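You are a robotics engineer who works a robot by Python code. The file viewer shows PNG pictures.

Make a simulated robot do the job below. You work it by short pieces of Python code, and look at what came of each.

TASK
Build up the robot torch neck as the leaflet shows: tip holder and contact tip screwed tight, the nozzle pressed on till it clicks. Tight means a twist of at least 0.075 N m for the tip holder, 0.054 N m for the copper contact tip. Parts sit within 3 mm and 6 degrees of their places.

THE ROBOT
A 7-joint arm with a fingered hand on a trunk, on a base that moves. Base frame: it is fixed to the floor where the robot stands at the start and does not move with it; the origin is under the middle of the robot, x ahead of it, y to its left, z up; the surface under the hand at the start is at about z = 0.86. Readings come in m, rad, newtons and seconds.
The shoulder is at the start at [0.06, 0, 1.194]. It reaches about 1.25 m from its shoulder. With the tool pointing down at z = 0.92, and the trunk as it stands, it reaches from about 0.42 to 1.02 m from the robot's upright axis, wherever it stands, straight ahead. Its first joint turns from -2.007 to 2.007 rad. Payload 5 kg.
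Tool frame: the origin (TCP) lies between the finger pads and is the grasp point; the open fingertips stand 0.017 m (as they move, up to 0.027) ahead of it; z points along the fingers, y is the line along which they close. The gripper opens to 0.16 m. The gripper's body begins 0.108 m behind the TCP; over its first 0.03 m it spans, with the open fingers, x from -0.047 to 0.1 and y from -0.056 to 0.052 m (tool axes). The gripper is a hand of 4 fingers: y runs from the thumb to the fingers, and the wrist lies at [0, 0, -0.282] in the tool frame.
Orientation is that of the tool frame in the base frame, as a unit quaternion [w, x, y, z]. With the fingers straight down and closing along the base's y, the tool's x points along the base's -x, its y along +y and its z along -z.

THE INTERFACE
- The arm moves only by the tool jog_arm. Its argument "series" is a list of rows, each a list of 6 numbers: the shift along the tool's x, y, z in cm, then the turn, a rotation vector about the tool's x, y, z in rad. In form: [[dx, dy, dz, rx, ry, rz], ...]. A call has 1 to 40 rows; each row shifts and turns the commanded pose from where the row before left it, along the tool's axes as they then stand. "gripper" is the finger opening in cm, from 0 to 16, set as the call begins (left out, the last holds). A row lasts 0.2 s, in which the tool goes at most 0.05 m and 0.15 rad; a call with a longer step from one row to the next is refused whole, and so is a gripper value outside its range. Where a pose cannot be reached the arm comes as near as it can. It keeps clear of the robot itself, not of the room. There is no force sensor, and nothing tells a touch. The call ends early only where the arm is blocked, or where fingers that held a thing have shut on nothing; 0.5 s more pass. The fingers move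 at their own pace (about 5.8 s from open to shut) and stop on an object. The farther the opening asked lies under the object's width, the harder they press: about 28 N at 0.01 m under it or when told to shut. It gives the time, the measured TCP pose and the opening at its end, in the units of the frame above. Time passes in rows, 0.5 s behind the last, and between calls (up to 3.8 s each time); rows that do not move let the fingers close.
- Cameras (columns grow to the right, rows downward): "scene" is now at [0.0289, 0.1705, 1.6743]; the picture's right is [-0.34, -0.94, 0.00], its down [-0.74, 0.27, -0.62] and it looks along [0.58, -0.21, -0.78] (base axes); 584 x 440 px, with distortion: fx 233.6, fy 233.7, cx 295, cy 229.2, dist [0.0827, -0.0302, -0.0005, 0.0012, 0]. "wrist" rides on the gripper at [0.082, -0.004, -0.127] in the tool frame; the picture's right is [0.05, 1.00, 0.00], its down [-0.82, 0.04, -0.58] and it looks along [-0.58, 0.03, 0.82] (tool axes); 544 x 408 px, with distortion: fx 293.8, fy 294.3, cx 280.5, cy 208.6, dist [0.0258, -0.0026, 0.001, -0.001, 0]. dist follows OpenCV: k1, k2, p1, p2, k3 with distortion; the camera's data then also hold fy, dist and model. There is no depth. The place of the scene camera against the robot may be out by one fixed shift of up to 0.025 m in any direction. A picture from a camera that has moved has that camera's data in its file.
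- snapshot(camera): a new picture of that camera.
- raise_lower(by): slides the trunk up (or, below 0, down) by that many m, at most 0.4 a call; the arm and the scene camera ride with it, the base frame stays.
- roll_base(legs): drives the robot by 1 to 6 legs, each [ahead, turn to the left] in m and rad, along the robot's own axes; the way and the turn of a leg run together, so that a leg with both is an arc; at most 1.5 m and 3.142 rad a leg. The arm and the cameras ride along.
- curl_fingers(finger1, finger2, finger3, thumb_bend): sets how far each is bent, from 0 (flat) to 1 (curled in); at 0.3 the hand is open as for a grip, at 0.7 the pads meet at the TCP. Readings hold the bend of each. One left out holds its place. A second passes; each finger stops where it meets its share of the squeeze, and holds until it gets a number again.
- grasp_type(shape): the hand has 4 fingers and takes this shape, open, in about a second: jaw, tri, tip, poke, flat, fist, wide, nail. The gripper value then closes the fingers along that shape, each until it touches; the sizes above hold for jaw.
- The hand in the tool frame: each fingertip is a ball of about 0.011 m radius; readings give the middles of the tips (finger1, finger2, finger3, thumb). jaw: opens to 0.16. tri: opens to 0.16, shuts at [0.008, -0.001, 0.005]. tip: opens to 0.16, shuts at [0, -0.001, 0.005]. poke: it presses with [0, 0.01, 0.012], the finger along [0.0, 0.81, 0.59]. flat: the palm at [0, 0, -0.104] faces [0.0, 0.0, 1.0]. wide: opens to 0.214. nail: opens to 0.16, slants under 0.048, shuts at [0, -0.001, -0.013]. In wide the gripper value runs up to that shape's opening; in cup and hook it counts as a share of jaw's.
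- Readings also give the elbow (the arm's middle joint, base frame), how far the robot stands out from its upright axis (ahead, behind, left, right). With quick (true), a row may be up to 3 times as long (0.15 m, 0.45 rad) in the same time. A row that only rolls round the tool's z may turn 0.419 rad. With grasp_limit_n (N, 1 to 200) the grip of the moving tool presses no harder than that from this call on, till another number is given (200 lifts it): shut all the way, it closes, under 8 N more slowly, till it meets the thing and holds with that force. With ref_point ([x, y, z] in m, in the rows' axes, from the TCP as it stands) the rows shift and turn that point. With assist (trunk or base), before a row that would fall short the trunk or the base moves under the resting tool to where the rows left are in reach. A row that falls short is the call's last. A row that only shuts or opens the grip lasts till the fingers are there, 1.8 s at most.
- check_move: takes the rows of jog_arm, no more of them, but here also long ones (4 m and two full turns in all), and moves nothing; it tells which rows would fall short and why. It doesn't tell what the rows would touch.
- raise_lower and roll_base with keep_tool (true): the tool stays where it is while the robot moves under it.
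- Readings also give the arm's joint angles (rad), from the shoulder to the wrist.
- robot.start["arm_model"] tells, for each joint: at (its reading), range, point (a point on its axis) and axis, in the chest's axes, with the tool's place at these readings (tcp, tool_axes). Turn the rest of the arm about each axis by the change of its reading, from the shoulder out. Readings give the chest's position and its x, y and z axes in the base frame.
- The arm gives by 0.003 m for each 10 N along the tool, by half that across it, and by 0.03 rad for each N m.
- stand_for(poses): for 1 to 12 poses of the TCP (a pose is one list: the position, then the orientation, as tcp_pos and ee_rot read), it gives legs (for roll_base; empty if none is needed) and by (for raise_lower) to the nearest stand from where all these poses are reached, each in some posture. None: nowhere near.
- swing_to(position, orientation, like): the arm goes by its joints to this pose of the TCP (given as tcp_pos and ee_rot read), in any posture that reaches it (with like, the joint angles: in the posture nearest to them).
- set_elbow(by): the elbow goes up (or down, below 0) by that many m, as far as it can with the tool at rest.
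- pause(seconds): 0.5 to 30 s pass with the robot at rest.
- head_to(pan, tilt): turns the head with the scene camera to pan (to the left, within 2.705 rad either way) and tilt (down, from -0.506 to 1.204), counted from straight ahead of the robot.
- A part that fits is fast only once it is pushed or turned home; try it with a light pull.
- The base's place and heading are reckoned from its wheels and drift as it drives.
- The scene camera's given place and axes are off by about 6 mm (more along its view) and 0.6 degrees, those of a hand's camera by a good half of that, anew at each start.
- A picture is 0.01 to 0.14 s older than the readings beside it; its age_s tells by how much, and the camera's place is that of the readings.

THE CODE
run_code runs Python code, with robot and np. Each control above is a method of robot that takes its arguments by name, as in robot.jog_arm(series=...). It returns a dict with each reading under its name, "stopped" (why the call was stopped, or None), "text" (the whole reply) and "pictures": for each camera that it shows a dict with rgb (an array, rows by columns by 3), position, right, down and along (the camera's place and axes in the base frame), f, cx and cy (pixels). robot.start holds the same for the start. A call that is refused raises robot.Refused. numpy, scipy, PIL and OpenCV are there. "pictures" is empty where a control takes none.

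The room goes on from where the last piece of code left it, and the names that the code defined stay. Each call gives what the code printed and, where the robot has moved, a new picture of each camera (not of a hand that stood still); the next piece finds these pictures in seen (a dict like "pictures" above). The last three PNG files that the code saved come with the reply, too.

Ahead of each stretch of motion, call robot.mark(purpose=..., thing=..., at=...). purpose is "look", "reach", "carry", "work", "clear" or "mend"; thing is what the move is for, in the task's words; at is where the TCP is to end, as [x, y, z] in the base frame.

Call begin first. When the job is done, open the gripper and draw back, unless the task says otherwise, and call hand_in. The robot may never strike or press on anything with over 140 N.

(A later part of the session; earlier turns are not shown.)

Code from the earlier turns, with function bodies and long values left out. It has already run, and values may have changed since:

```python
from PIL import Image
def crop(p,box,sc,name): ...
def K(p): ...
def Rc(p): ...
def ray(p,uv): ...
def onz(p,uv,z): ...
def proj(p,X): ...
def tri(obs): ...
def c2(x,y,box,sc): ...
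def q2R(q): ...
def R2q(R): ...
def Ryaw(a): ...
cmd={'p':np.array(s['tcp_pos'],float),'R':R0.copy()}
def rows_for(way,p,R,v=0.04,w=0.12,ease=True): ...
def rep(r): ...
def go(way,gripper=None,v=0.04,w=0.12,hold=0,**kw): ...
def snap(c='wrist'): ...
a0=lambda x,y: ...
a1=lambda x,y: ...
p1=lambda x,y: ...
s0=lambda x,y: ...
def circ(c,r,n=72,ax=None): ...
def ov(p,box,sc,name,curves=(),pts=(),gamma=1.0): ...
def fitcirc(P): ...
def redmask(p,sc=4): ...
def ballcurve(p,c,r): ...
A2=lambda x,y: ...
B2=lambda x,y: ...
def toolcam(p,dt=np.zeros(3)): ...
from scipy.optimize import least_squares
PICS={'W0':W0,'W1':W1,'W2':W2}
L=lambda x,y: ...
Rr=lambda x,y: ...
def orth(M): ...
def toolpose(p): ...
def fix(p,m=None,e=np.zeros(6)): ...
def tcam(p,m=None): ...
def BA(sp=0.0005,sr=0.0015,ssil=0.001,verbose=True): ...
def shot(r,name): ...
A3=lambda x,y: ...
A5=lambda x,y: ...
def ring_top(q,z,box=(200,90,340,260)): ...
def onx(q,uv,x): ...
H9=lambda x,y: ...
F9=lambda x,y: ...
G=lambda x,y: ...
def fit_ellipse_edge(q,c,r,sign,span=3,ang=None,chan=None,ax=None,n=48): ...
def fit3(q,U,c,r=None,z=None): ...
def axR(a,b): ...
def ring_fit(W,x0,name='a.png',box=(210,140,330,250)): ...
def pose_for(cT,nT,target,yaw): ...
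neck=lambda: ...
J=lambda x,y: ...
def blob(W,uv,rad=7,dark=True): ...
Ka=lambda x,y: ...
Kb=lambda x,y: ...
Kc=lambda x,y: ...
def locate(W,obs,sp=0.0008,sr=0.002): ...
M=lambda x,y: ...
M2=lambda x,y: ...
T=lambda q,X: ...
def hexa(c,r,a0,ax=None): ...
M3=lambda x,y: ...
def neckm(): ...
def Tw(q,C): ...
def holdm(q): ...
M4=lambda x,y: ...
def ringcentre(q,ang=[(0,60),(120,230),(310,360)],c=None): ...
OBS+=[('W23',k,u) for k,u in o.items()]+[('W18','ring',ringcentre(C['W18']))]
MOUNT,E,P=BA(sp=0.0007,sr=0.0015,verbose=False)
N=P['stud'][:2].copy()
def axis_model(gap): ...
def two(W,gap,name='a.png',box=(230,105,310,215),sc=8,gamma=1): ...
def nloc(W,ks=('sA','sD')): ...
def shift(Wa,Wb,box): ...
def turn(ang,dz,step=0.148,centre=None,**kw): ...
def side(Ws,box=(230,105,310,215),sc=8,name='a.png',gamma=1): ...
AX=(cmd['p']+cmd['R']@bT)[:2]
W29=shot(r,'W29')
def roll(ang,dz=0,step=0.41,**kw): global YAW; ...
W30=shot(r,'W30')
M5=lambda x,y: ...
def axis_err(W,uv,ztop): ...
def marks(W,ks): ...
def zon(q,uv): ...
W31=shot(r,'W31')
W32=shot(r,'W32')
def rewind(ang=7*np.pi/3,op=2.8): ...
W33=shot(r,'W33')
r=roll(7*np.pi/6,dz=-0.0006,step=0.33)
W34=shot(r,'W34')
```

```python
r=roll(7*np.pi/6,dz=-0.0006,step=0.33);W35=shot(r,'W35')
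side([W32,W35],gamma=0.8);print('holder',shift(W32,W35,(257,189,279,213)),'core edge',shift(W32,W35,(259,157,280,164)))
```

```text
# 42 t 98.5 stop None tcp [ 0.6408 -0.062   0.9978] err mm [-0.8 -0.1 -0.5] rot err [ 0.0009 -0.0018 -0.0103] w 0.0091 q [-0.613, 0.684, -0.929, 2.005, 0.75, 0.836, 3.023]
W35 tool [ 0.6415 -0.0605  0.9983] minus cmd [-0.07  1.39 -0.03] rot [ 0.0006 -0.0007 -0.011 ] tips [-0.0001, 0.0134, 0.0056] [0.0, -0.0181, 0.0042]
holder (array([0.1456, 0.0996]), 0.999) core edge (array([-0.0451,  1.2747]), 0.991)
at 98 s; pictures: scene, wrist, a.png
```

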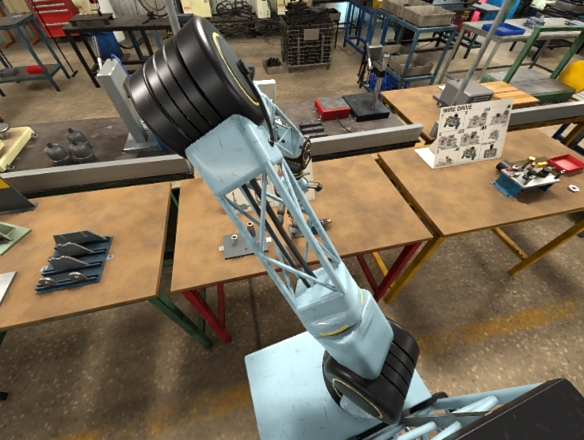

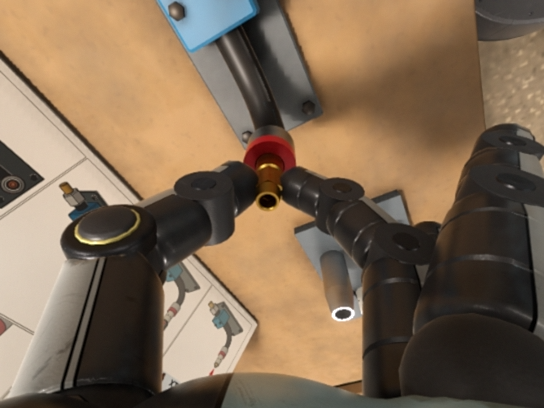

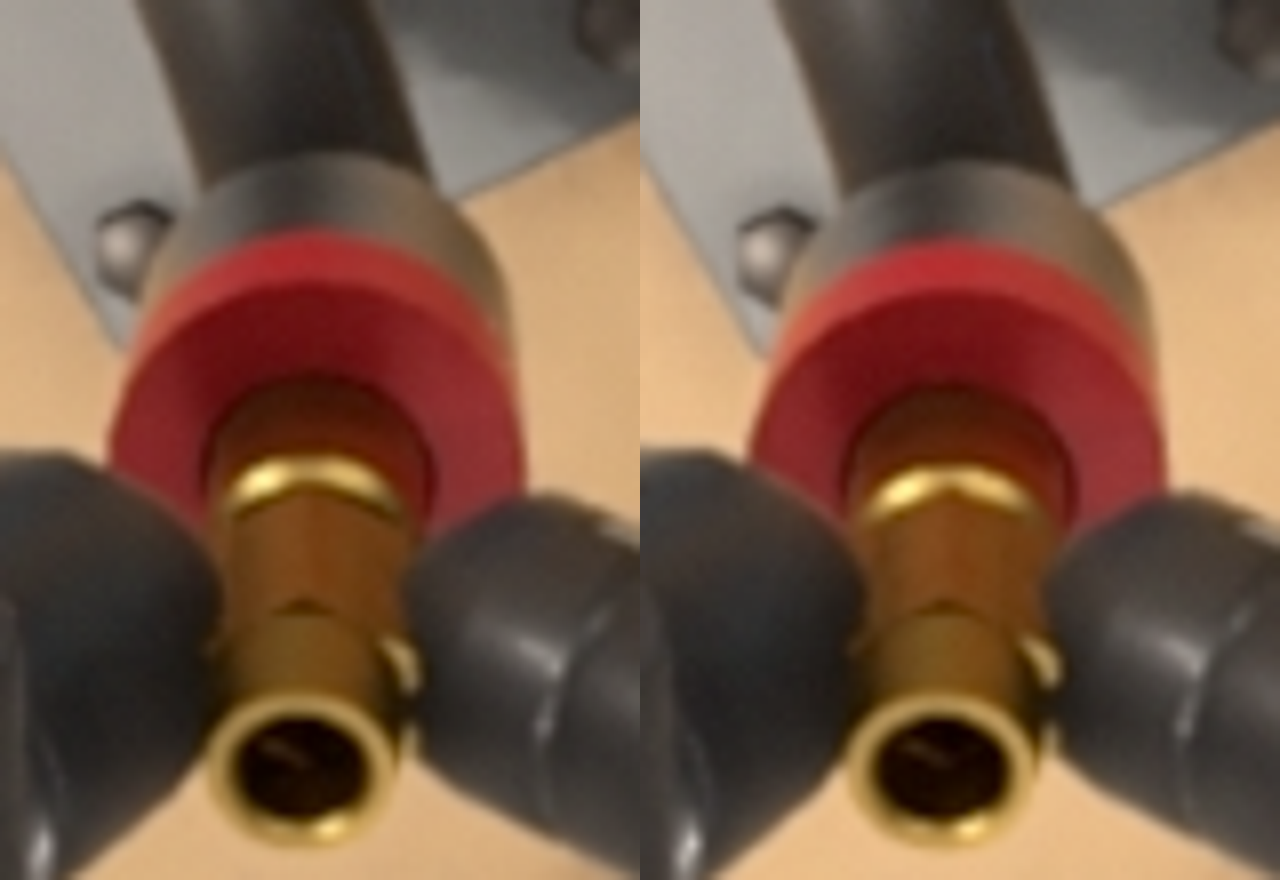

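```python
r=rewind();W36=shot(r,'W36')
r=go([],gripper=0,hold=1,grasp_limit_n=10)
r=roll(7*np.pi/6,dz=-0.0005,step=0.33);W37=shot(r,'W37')
side([W34,W37],gamma=0.8)
print('holder',shift(W34,W37,(259,189,283,213)),'core edge',shift(W34,W37,(262,158,282,165)))
```

```text
# 43 t 100.2 stop None tcp [ 0.6398 -0.0609  0.9985] err mm [-1.8  1.   0.2] rot err [ 0.0009  0.0027 -0.0058] w 0.0278 q [-0.613, 0.682, -0.929, 2.005, 0.747, 0.838, 3.018]
# 44 t 104.9 stop None tcp [ 0.6408 -0.06    0.9994] err mm [-0.8  1.9  1.1] rot err [-0.0044  0.0005  0.0011] w 0.0278 q [0.833, 0.693, 0.946, 2.005, -0.768, 0.848, -3.019]
W36 tool [ 0.6414 -0.0595  0.9985] minus cmd [-0.18  2.39  0.17] rot [-0.0025  0.0014 -0.0007] tips [0.0, 0.0243, 0.0062] [-0.001, -0.0269, 0.0042]
# 45 t 106.6 stop None tcp [ 0.6406 -0.0611  0.9986] err mm [-1.   0.8  0.3] rot err [-0.0044  0.0005 -0.0017] w 0.01 q [0.831, 0.693, 0.944, 2.005, -0.766, 0.846, -3.016]
# 46 t 109.8 stop None tcp [ 0.6424 -0.0599  0.9963] err mm [ 0.8  2.  -1.5] rot err [ 0.0026 -0.0058 -0.0032] w 0.0089 q [0.222, 0.48, 0.143, 2.005, -0.101, 0.658, 0.084]
W37 tool [ 0.6413 -0.0611  0.9979] minus cmd [-0.34  0.86  0.1 ] rot [ 0.0012 -0.0014 -0.0043] tips [-0.0005, 0.0157, 0.0071] [0.0009, -0.0172, 0.0043]
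holder (array([0.4488, 2.2689]), 0.99) core edge (array([0.545 , 3.7099]), 0.998)
at 110 s; pictures: scene, wrist, a.png
```

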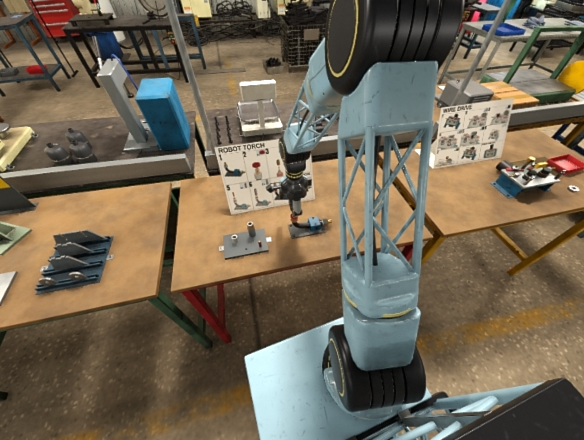

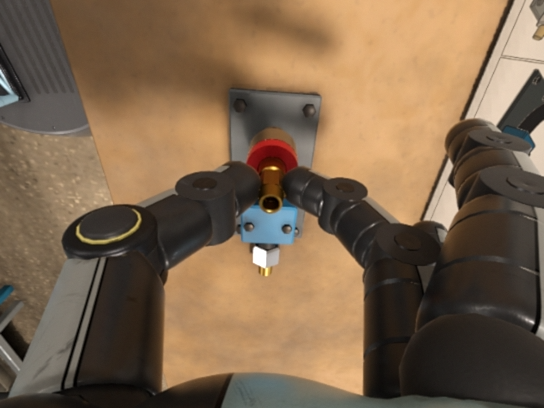

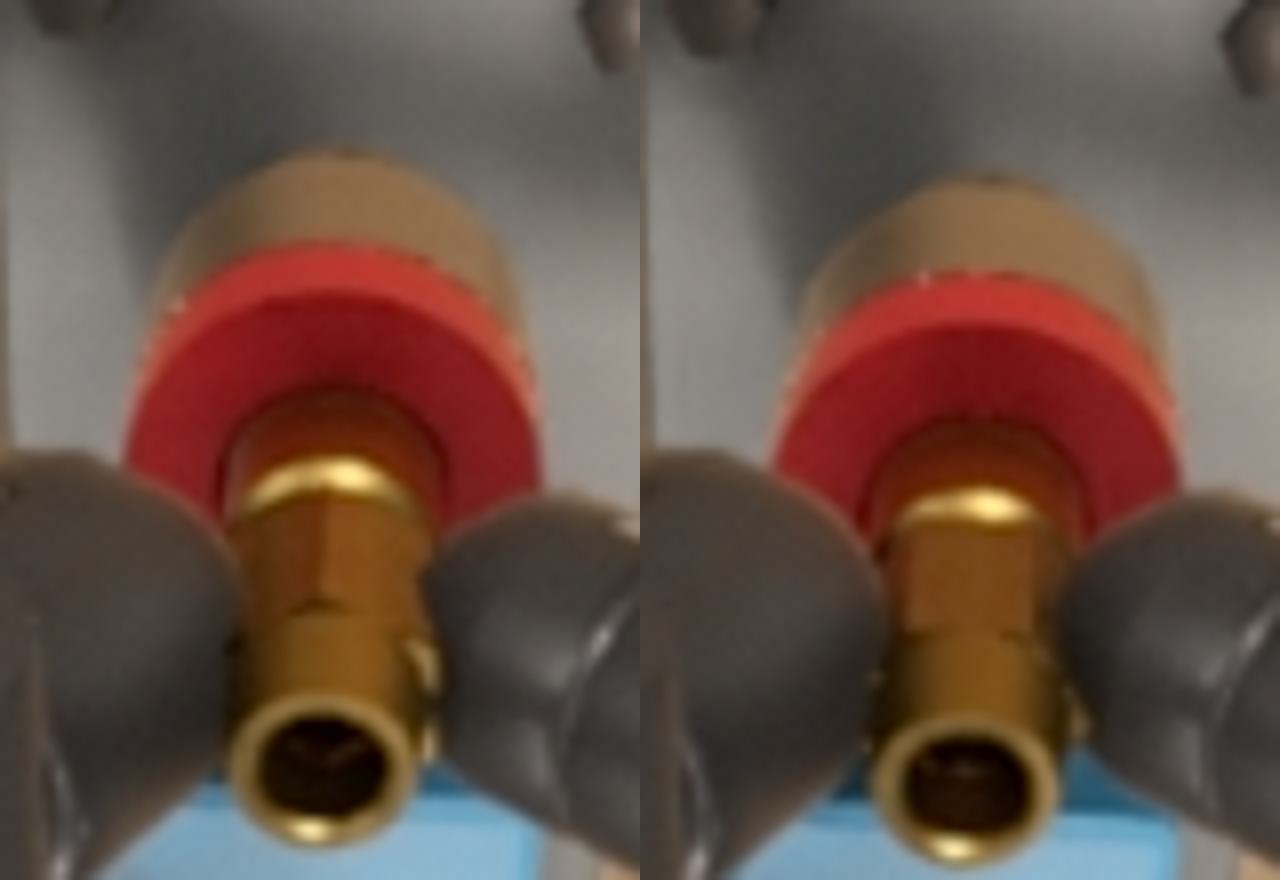

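```python
for W,u,z in ((W34,(322,770),1.0067),(W35,(303,771),1.006),(W37,(326,788),1.0053)): d=axis_err(W,M5(*u),z)
q=locate(W37,marks(W37,('sA','sB','sC','sD')));print(zon(q,M5(326,788)),q['t'])
q=locate(W34,marks(W34,('sA','sB','sC','sD')));print(zon(q,M5(322,770)),q['t'])
side([W36,W37],box=(245,150,295,220),sc=13,gamma=0.6)
```

```text
in tool [-0.0006  0.0012 -0.0083] world off [ 0.001  -0.0007] world [ 0.6433 -0.0625  1.0067]
in tool [-0.0011 -0.     -0.0077] world off [0.0007 0.0009] world [ 0.6422 -0.0597  1.006 ]
in tool [-0.0025  0.0014 -0.0074] world off [ 0.0012 -0.0027] world [ 0.6424 -0.0637  1.0053]
locate [ 1.28  2.53  0.96  2.91  1.96 10.36] res 3.11 tool-cmd [0.94 3.39 1.06]
[ 0.6437 -0.0618  1.0054] [ 0.6425 -0.0585  0.9989]
locate [0.01 1.05 0.42 2.24 2.29 8.93] res 3.51 tool-cmd [0.65 1.14 0.97]
[ 0.6433 -0.0617  1.0067] [ 0.6422 -0.0608  0.9988]
at 110 s; pictures: a.png
```

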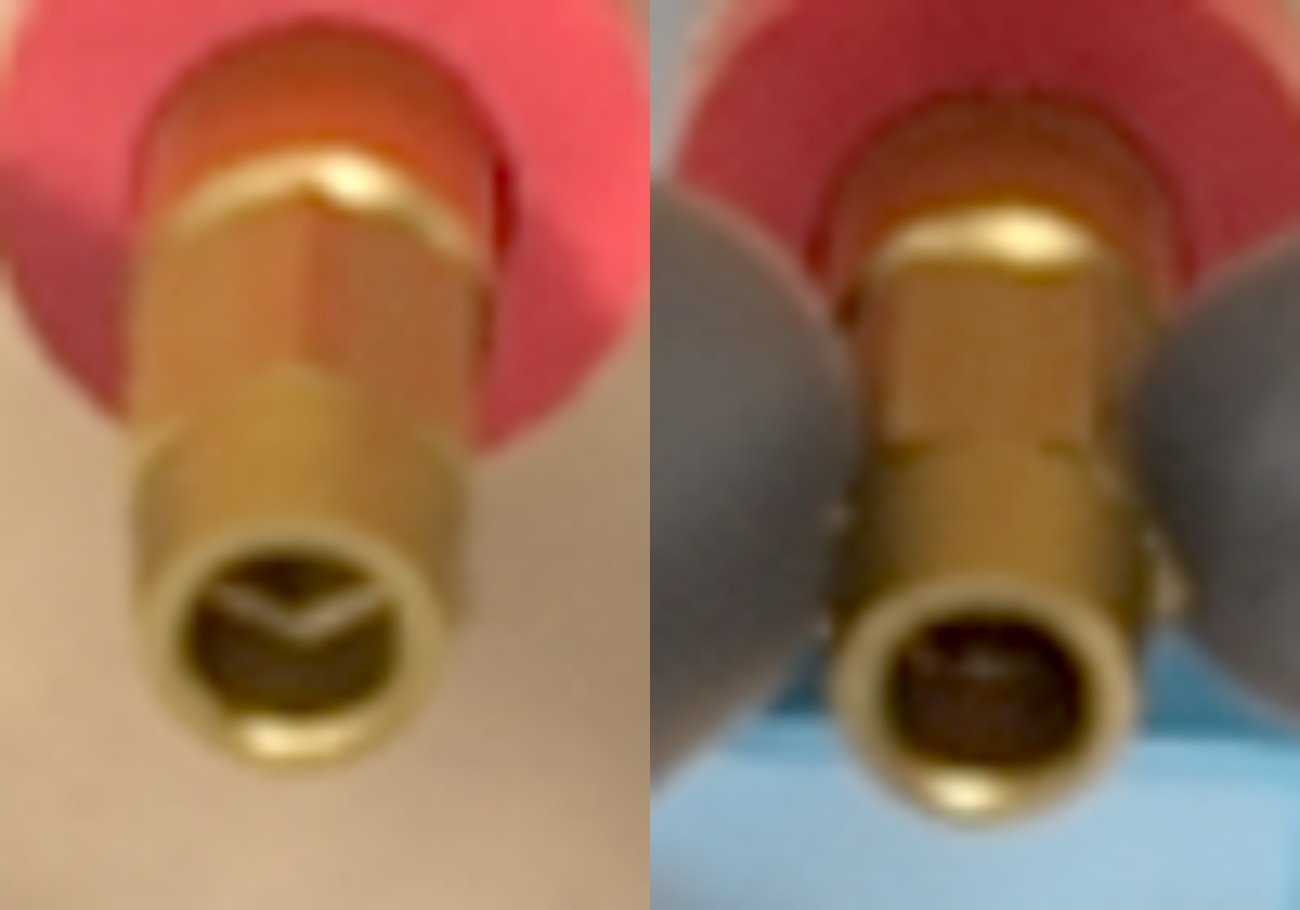

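```python
robot.mark(purpose='work',thing='tip holder',at=[0.6424,-0.063,0.998])
r=go([(cmd['p']+[0.0008,-0.0013,0.0003],None)],gripper=0,hold=2,grasp_limit_n=18);W38=shot(r,'W38')
r=roll(0.52,step=0.09);W39=shot(r,'W39')
side([W38,W39],box=(245,150,295,220),sc=13,gamma=0.6)
```

```text
# 47 t 110.5 stop None tcp [ 0.6434 -0.0597  0.998 ] err mm [ 1.   3.5 -0.1] rot err [ 0.0026 -0.0058 -0.0032] w 0.0095 q [0.222, 0.482, 0.143, 2.005, -0.101, 0.658, 0.082]
W38 tool [ 0.6418 -0.0612  0.9976] minus cmd [-0.6   2.06 -0.47] rot [ 0.002  -0.0021 -0.0036] tips [-0.0003, 0.0148, 0.0061] [0.0009, -0.0172, 0.0043]
# 48 t 112.3 stop None tcp [ 0.6423 -0.0624  0.9979] err mm [-0.1  0.8 -0.2] rot err [ 0.0036  0.0018 -0.0067] w 0.009 q [0.113, 0.48, 0.009, 2.0, -0.002, 0.661, 0.517]
W39 tool [ 0.6419 -0.0632  0.9987] minus cmd [-0.44  0.05  0.59] rot [ 0.0014  0.002  -0.0082] tips [0.0002, 0.0144, 0.0061] [0.0009, -0.0172, 0.0043]
at 112 s; pictures: scene, wrist, a.png
```

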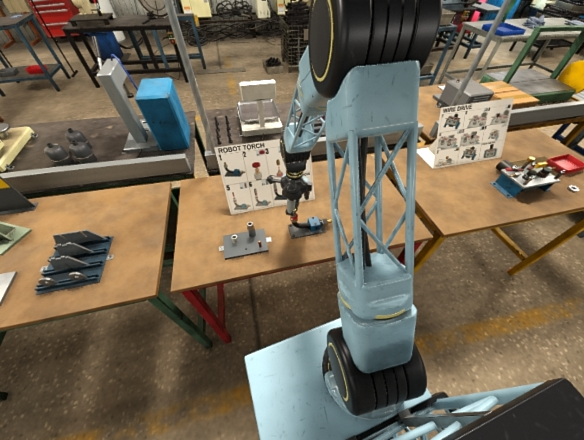

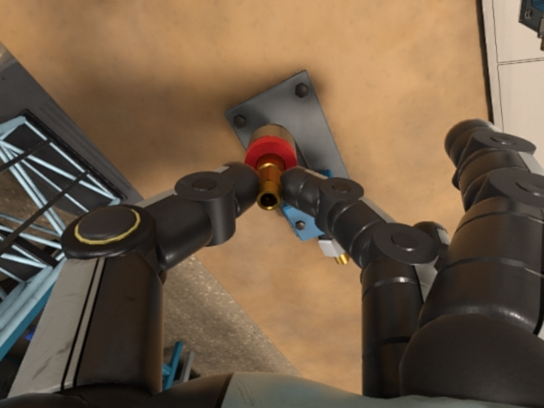

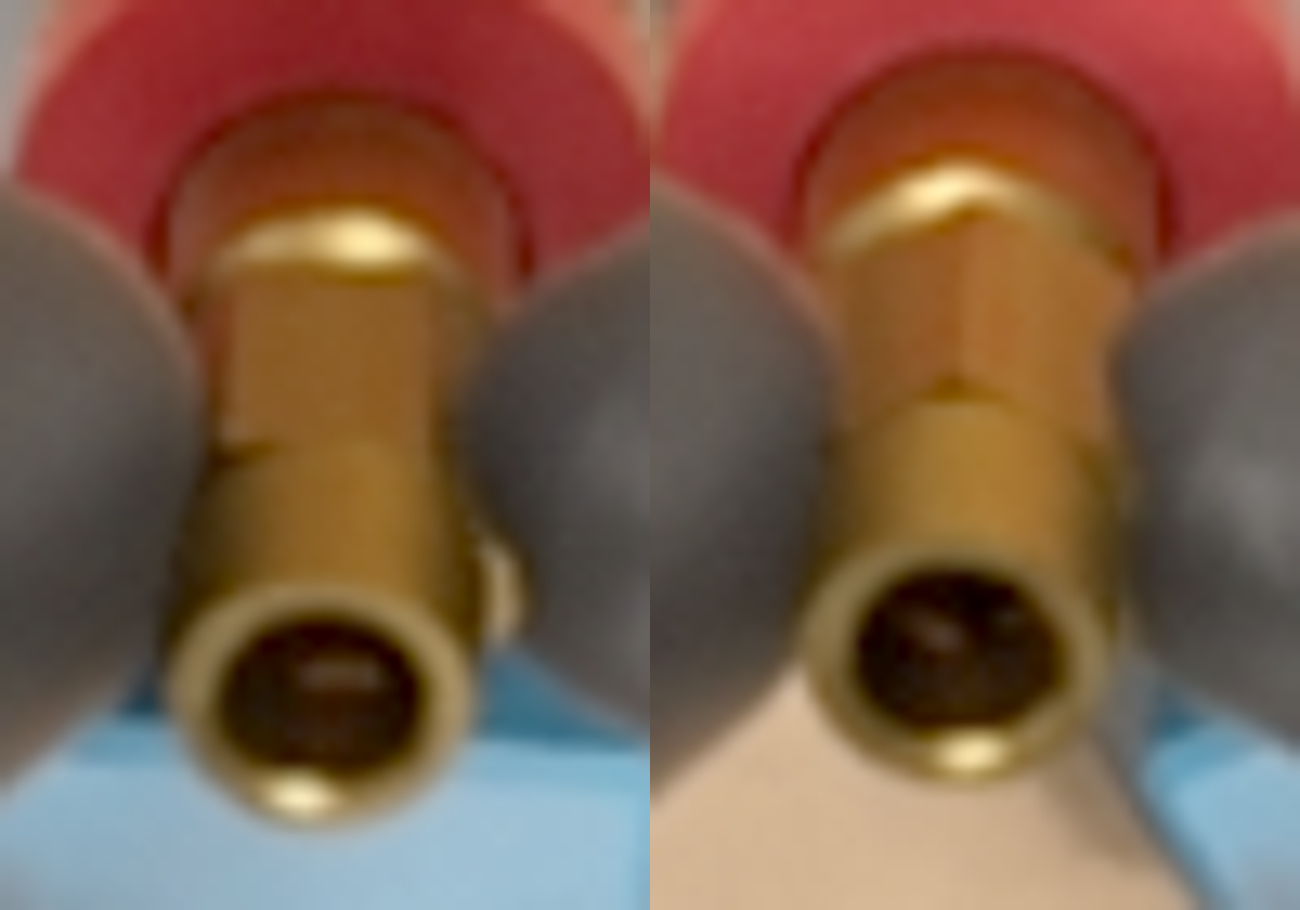

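```python
r=roll(0.5,step=0.09,gripper=0,grasp_limit_n=24);W40=shot(r,'W40')
side([W39,W40],box=(245,150,295,220),sc=13,gamma=0.6)
```

```text
# 49 t 113.9 stop None tcp [ 0.6368 -0.0647  0.9976] err mm [-5.6 -1.5 -0.5] rot err [ 0.001   0.0043 -0.0048] w 0.009 q [0.014, 0.482, -0.119, 2.007, 0.093, 0.663, 0.925]
W40 tool [ 0.6382 -0.0654  0.9972] minus cmd [-4.23 -2.14 -0.94] rot [ 0.0023  0.0048 -0.0037] tips [-0.0003, 0.0138, 0.0053] [0.0009, -0.0172, 0.0043]
at 114 s; pictures: scene, wrist, a.png
```

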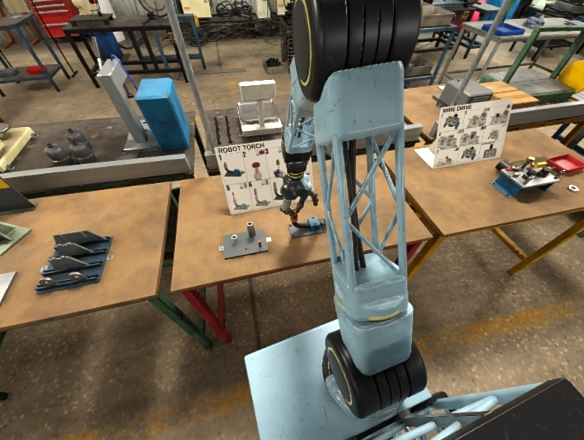

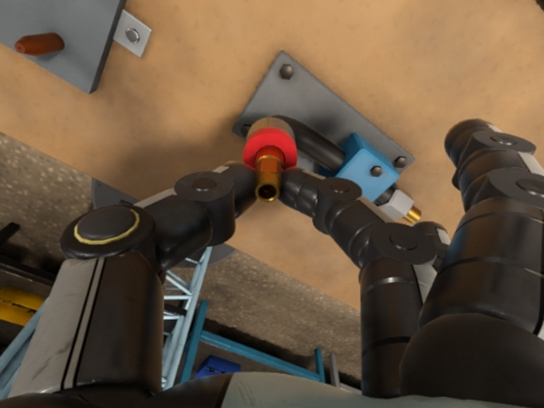

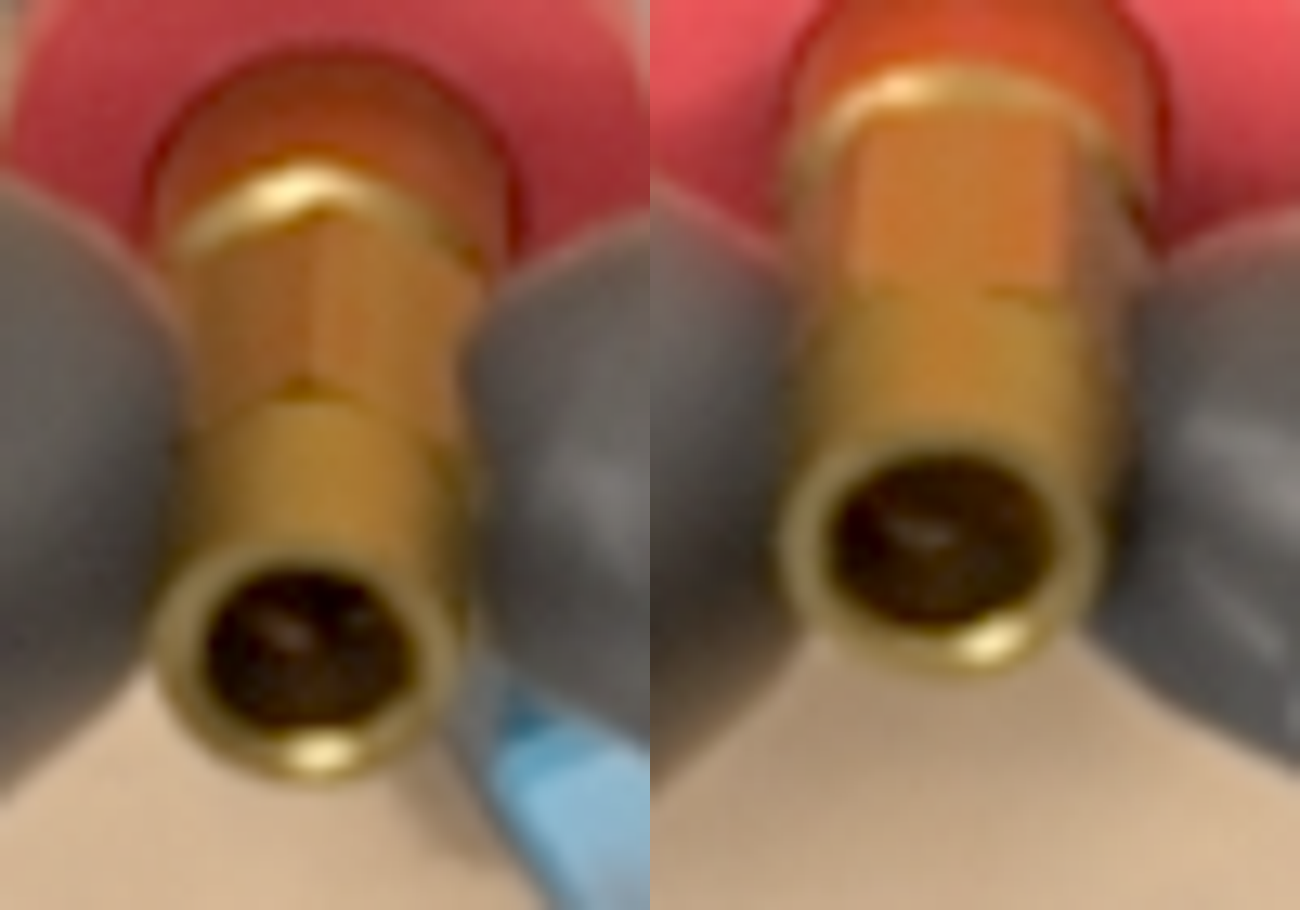

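```python
robot.mark(purpose='clear',thing='tip holder',at=[0.6424,-0.063,1.035])
r=go([],gripper=3.8,hold=1)
D=P['dif'][:2].copy();YAW=-1.0
robot.mark(purpose='reach',thing='gas diffuser',at=[float(D[0]),float(D[1]),0.8955])
r=go([(cmd['p']+[0,0,0.036],Ryaw(-2.45),0.015,0.145),([0.648,-0.01,1.04],Ryaw(-2.0),0.03,0.145),([0.668,0.17,1.0],Ryaw(-1.15),0.03,0.145),([*D,0.96],Ryaw(YAW),0.02),([*D,0.925],None,0.012)])
W41=shot(r,'W41');q=fix(W41)
ov(q,(200,110,340,230),8,'a.png',[circ(P['dif'],0.0115),circ(P['dif'],0.0086),circ([*D,0.8703],0.0115)],gamma=0.8);
```

```text
# 50 t 115.6 stop None tcp [ 0.6412 -0.0627  0.9979] err mm [-1.2  0.5 -0.2] rot err [ 0.0019  0.0005 -0.0024] w 0.0397 q [0.014, 0.483, -0.117, 2.002, 0.094, 0.663, 0.925]
# 51 t 120.2 stop None tcp [0.672  0.1992 0.9245] err mm [ 1.2  2.3 -0.5] rot err [0.0002 0.0045 0.0011] w 0.0397 q [-0.122, 0.684, 0.248, 1.862, -0.267, 0.63, -0.035]
W41 tool [0.6704 0.1973 0.924 ] minus cmd [-0.37  0.4  -1.02] rot [-0.0032  0.0007 -0.    ] tips [0.0, 0.0295, 0.0061] [0.0, -0.0316, 0.0039]
at 120 s; pictures: scene, wrist, a.png
```

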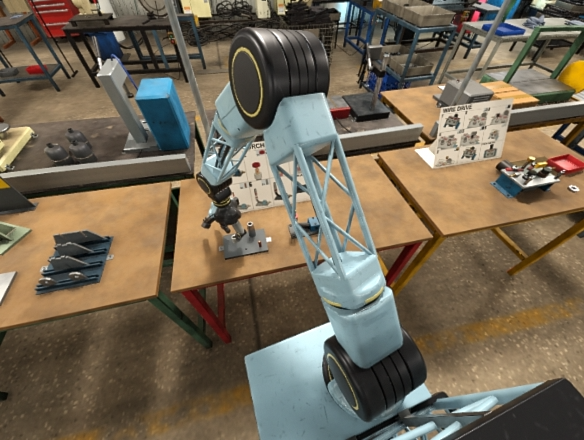

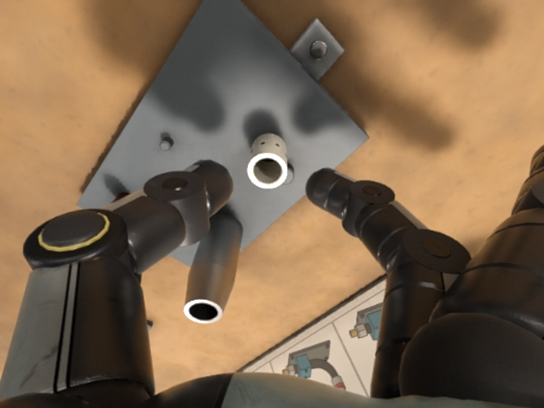

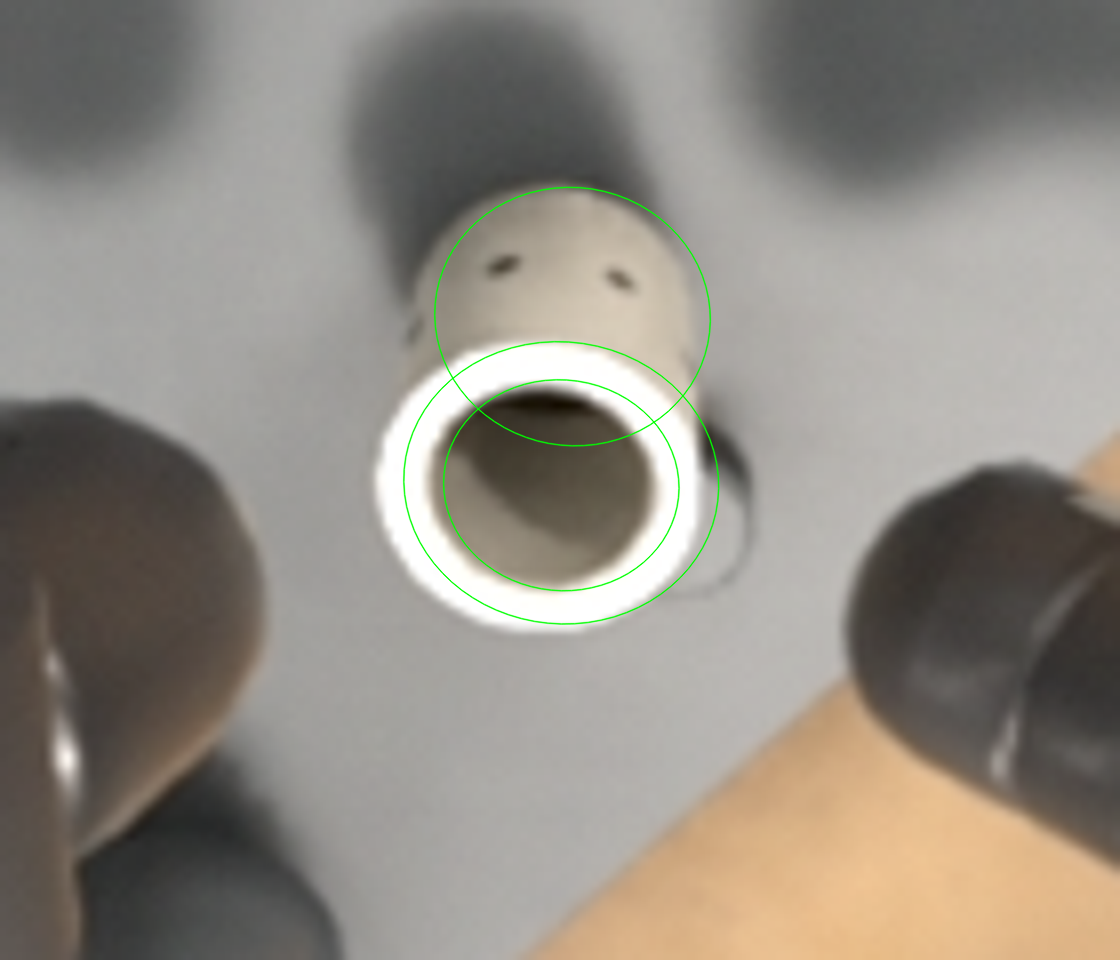

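```python
u=c2(541,485,(200,110),8);d=axis_err(W41,u,P['dif'][2])
PICS['W41']=W41;OBS+=[('W41','dif',u),('W41','c2',(368.5,136.5)),('W41','noz',(202.7,311))]
tgt=cmd['p']+[d[0],d[1],0];tgt[2]=0.896
r=go([([tgt[0],tgt[1],0.915],None,0.01),(tgt,None,0.007)],gripper=3.3)
W42=shot(r,'W42')
r=go([],gripper=0,hold=1,grasp_limit_n=8)
W43=shot(r,'W43');side([W42,W43],box=(225,140,315,235),sc=7)
```

```text
in tool [-0.0003 -0.0013  0.0237] world off [-0.0009 -0.0011] world [0.6695 0.1962 0.9003]
# 52 t 121.5 stop None tcp [0.6694 0.1974 0.8952] err mm [-0.4  1.6 -0.8] rot err [0.0002 0.0045 0.0011] w 0.0341 q [-0.12, 0.726, 0.248, 1.868, -0.3, 0.588, -0.01]
W42 tool [0.6711 0.1955 0.896 ] minus cmd [ 1.31 -0.34 -0.04] rot [-0.0029  0.0007 -0.001 ] tips [-0.0002, 0.027, 0.0073] [0.0003, -0.0288, 0.0049]
# 53 t 123.0 stop None tcp [0.6692 0.1974 0.8954] err mm [-0.6  1.6 -0.6] rot err [0.0002 0.0045 0.0011] w 0.0171 q [-0.12, 0.724, 0.248, 1.868, -0.3, 0.586, -0.01]
W43 tool [0.671  0.1956 0.8962] minus cmd [ 1.17 -0.24  0.19] rot [-0.0029  0.0002 -0.001 ] tips [-0.0002, 0.019, 0.0065] [0.0, -0.0216, 0.005]
at 123 s; pictures: scene, wrist, a.png
```

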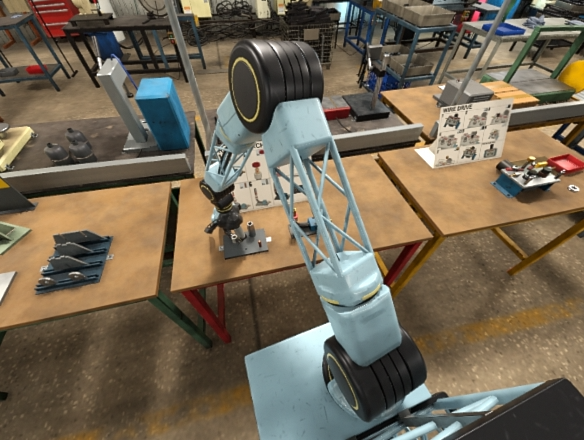

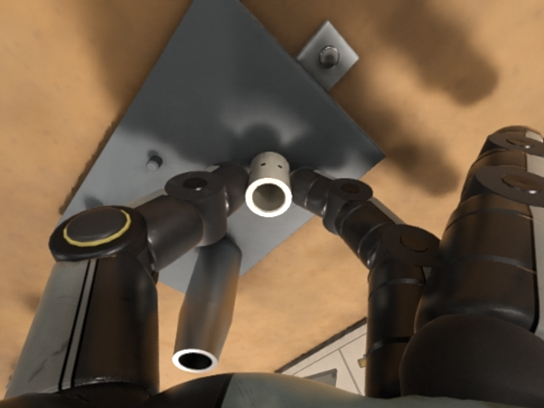

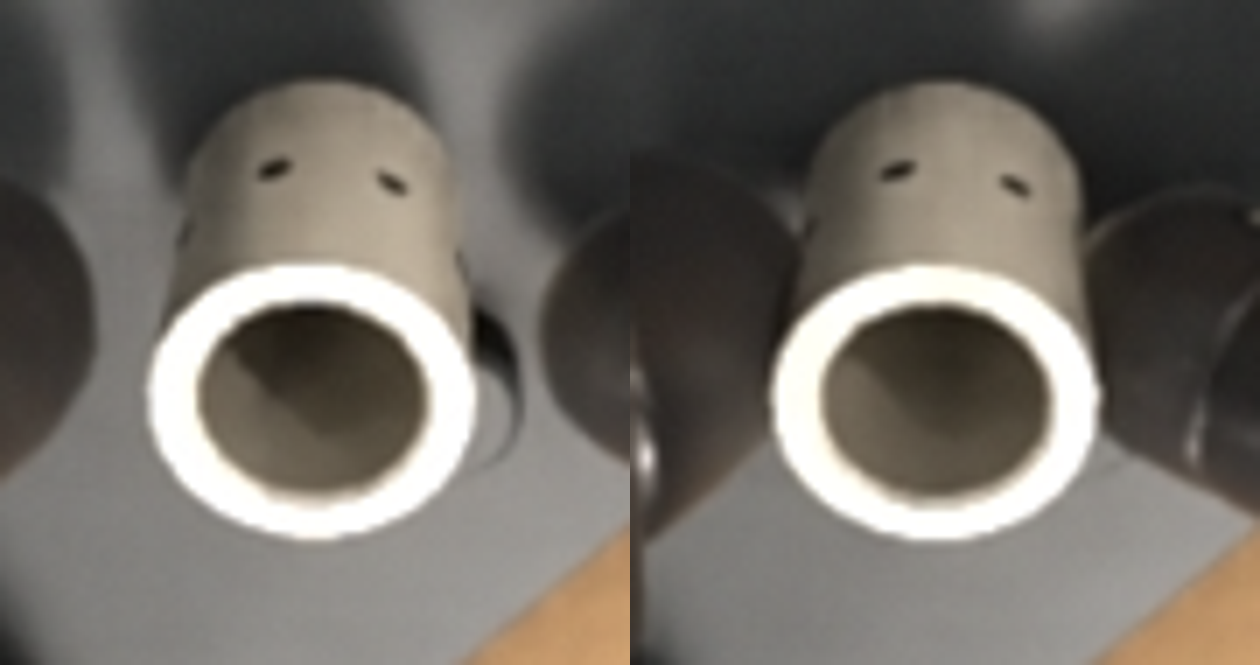

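```python
YAW=-0.2
robot.mark(purpose='carry',thing='gas diffuser',at=[0.6424,-0.0617,0.995])
r=go([(cmd['p']+[0,0,0.016],None,0.006),(cmd['p']+[-0.004,0,0.085],Ryaw(-0.9),0.02),([0.66,0.15,1.03],Ryaw(-0.7),0.025),([0.644,-0.04,1.06],Ryaw(-0.25),0.03),([0.6424,-0.0622,1.053],Ryaw(YAW),0.01)])
W44=shot(r,'W44');side([W43,W44],box=(225,105,315,235),sc=7)
```

```text
# 54 t 127.4 stop None tcp [ 0.6412 -0.0626  1.0523] err mm [-1.2 -0.4 -0.7] rot err [ 0.0004  0.004  -0.0063] w 0.017 q [0.506, 0.442, 0.489, 1.972, -0.286, 0.798, -1.218]
W44 tool [ 0.6423 -0.0637  1.0529] minus cmd [-0.05 -1.53 -0.12] rot [-0.0016  0.0029 -0.0072] tips [-0.0002, 0.019, 0.0065] [0.0, -0.0216, 0.005]
at 127 s; pictures: scene, wrist, a.png
```

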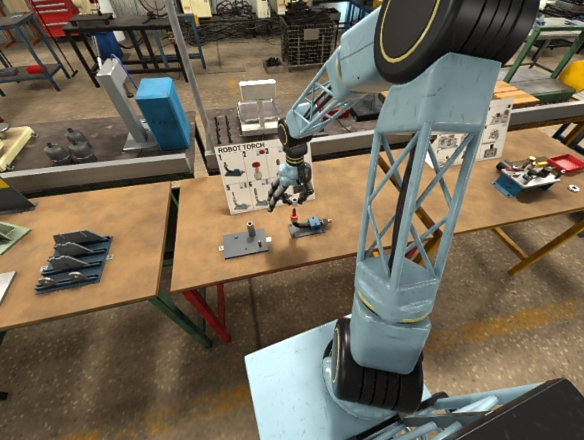

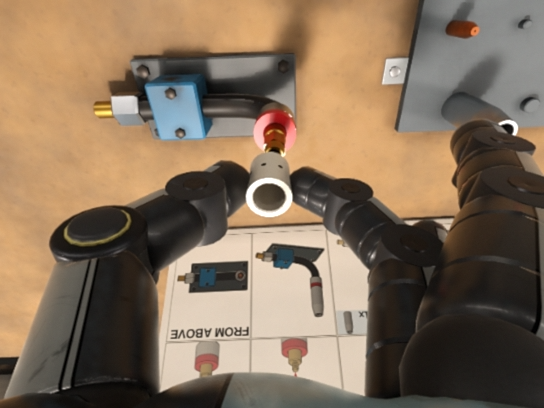

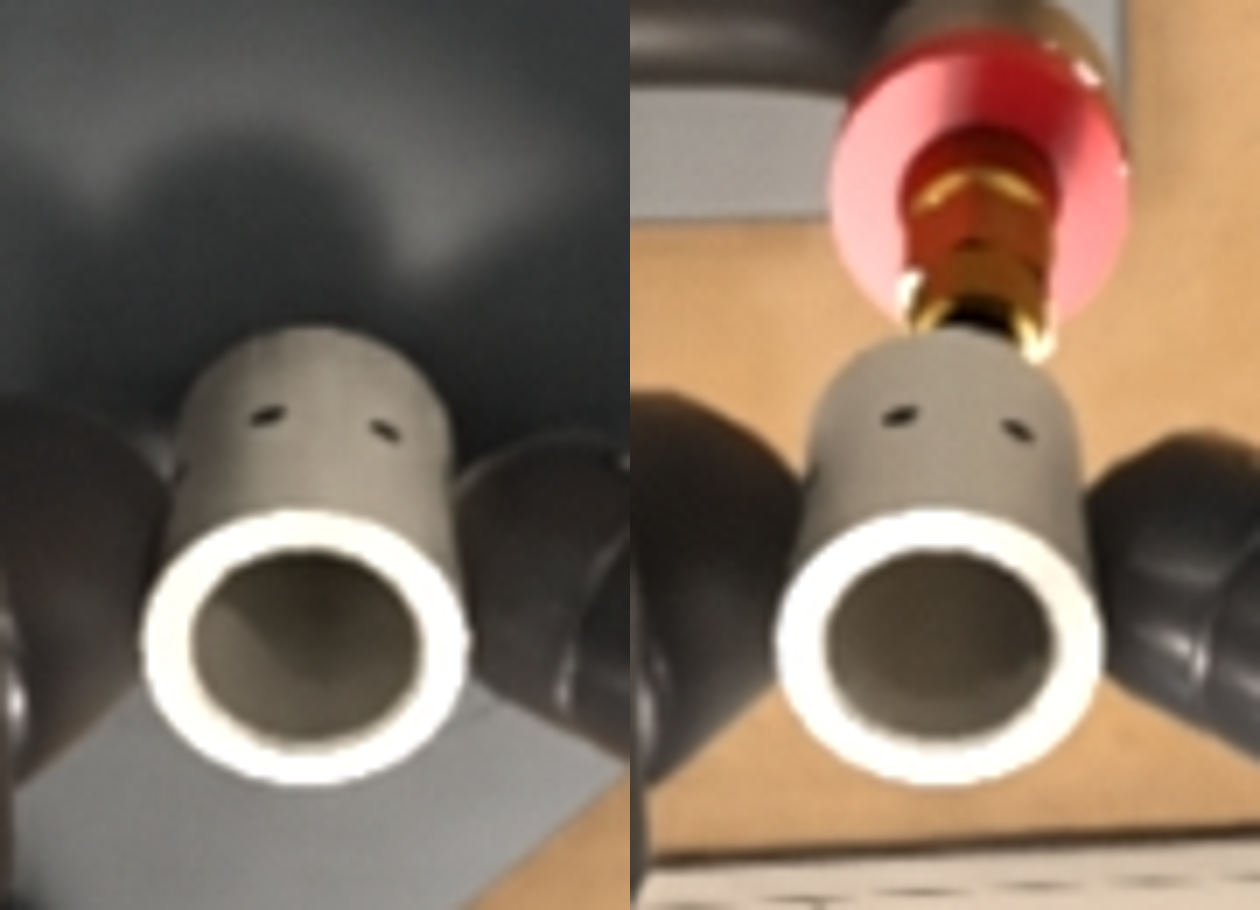

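```python
M6=lambda x,y:c2(x,y,(225,105),7)
qq=tcam(W44);c=onz(qq,M6(309,647),-0.0043)
U=fit_ellipse_edge(qq,c,0.0085,1,2);xi=fit3(qq,U,c,0.0085,c[2]);U=fit_ellipse_edge(qq,c,0.0115,-1,2);xo=fit3(qq,U,c,0.0115,c[2]);print(xi,xo)
dT=np.r_[(xi[0][:2]+xo[0][:2])/2,c[2]]
def fitxy(q,U,c,r):
    so=least_squares(lambda x:[(np.linalg.norm(onz(q,u,c[2])[:2]-x)-r)*1e3 for u in U],c[:2],x_scale=1e-3,loss='soft_l1',f_scale=0.15);return np.r_[so.x,c[2]],round(float(np.std(so.fun)),3)
cb=dT+[0,0,0.03]
print('bottom',fitxy(qq,fit_ellipse_edge(qq,cb,0.0113,1,2,[(195,345)],[1,0,0]),cb,0.0113))
q2=tcam(W42);c_=onz(q2,c2(313,401,(225,140),7),-0.0043);print('standing: top',fit3(q2,fit_ellipse_edge(q2,c_,0.0115,-1,2),c_,0.0115,c_[2]),'bottom',fitxy(q2,fit_ellipse_edge(q2,c_+[0,0,.03],0.0113,-1,2,[(195,345)]),c_+[0,0,.03],0.0113))
P['htop']=np.r_[N,1.0054]
o=marks(W44,('sB','sC','sD','sE'));o['htop']=M6(353,352);o['tip']=(475.3,30.5);o['corner']=(397.8,131.5)
q=locate(W44,o);print({k:np.round(proj(q,P[k])-o[k],1) for k in o});print('bottom - holder top',Tw(q,cb)-P['htop'])
ov(q,(235,105,315,225),9,'a.png',[circ(P['htop'],0.0064),circ(P['htop'],0.0042),circ([*N,0.9795],0.008),circ([*N,0.968],0.016),Tw(q,circ(cb,0.0113)),Tw(q,circ(dT,0.0113))]);
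Image.fromarray(W44['rgb']).crop((160,230,380,390)).rotate(180).resize((1100,800),Image.LANCZOS).save('b.png')
```

```text
(array([-0.001 ,  0.0005,  0.0083]), 0.19) (array([-0.0015,  0.0005,  0.0119]), 0.064)
bottom (array([-0.0009, -0.0001,  0.0257]), 0.501)
standing: top (array([-0.0013,  0.0007,  0.0118]), 0.076) bottom (array([-0.0005,  0.0006,  0.0257]), 0.197)
locate [-0.49 -0.54 -1.06  1.08 -3.12  5.67] res 1.78 tool-cmd [-0.54 -2.07 -1.18]
{'sB': array([ 0.4, -1. ]), 'sC': array([-0.3, -1.3]), 'sD': array([0.2, 1.8]), 'sE': array([-0.3,  1. ]), 'htop': array([-0.3, -0.8]), 'tip': array([0.2, 0.4]), 'corner': array([ 0.1, -0.2])}
bottom - holder top [ 0.0006 -0.0023  0.0207]
at 127 s; pictures: a.png, b.png
```

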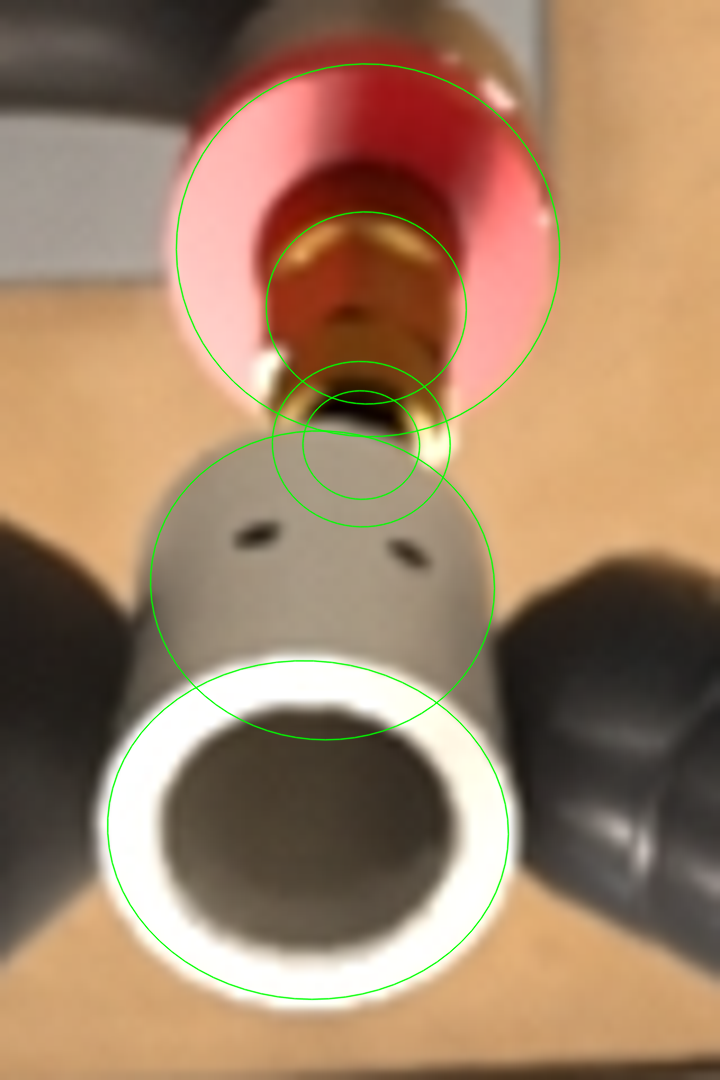

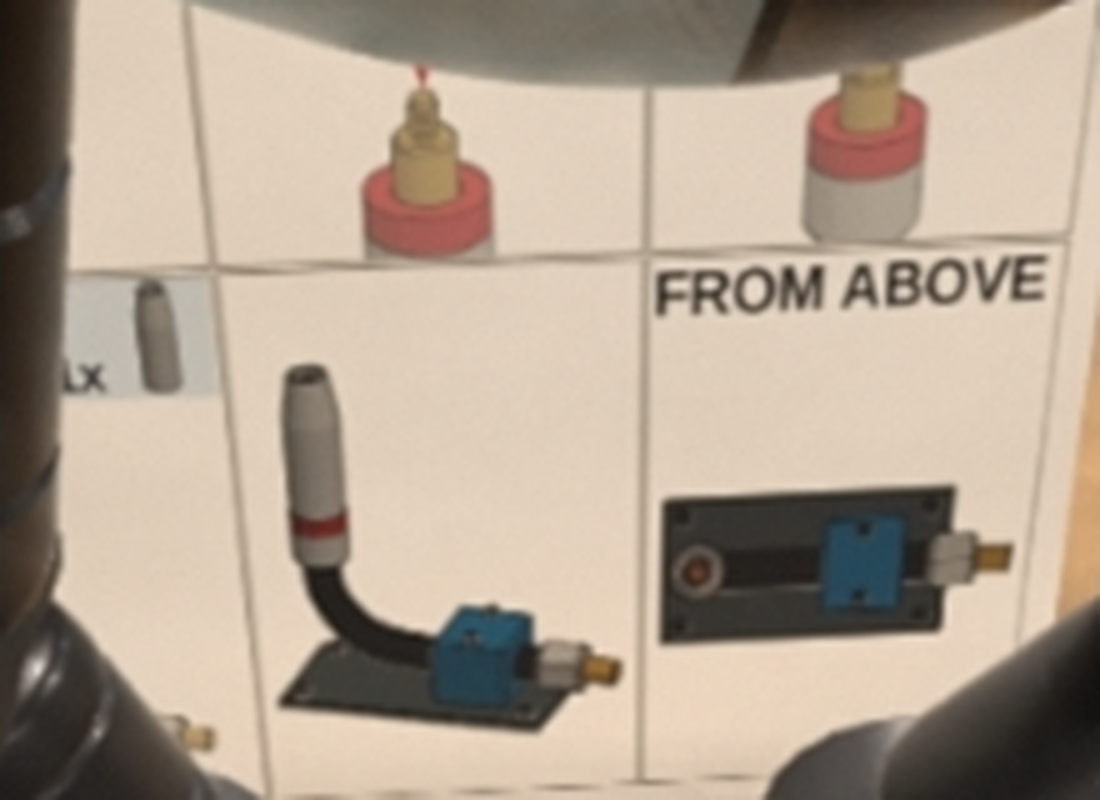

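```python
dB=np.array([-0.0005,0.0001,0.0257]);dT=np.array([-0.0012,0.0005,-0.0043])
p=cmd['p']+[0.0005,0.0021,0]
r=go([(p+[0,0,-0.012],None,0.006),(p+[0,0,-0.025],None,0.0045)])
W45=shot(r,'W45')
def neck_on(bT,nT,zb,parts):
    A=axR(-np.arcsin(nT[1]),np.arcsin(nT[0]));return [circ(bT+nT*(zb-z),rr,ax=A) for z,rr in parts]
q=fix(W45);zb=Tw(q,dB)[2];print(zb);nz_=q['R'].T@[0,0,-1]
def both(W,cur,box,sc,name='a.png',gamma=1): Image.fromarray(np.hstack([ov(tcam(W),box,sc,None,cur,gamma=gamma),ov(W,box,sc,None,gamma=gamma)])).save(name)
both(W45,neck_on(dB,nz_,zb,[(0.9795,0.008),(0.968,0.016),(0.9411,0.016)])+[circ(dB,0.0113),circ(dT,0.0113)],(230,100,315,225),8)
```

```text
# 55 t 128.9 stop None tcp [ 0.6435 -0.0588  1.0279] err mm [ 0.6  1.3 -0.1] rot err [ 0.0004  0.004  -0.0063] w 0.017 q [0.483, 0.476, 0.471, 1.984, -0.312, 0.754, -1.192]
W45 tool [ 0.6441 -0.0601  1.0288] minus cmd [1.15 0.05 0.84] rot [-0.0023  0.0023 -0.0052] tips [-0.0002, 0.019, 0.0065] [0.0, -0.0216, 0.005]
1.0031384808545734
at 129 s; pictures: scene, wrist, a.png
```

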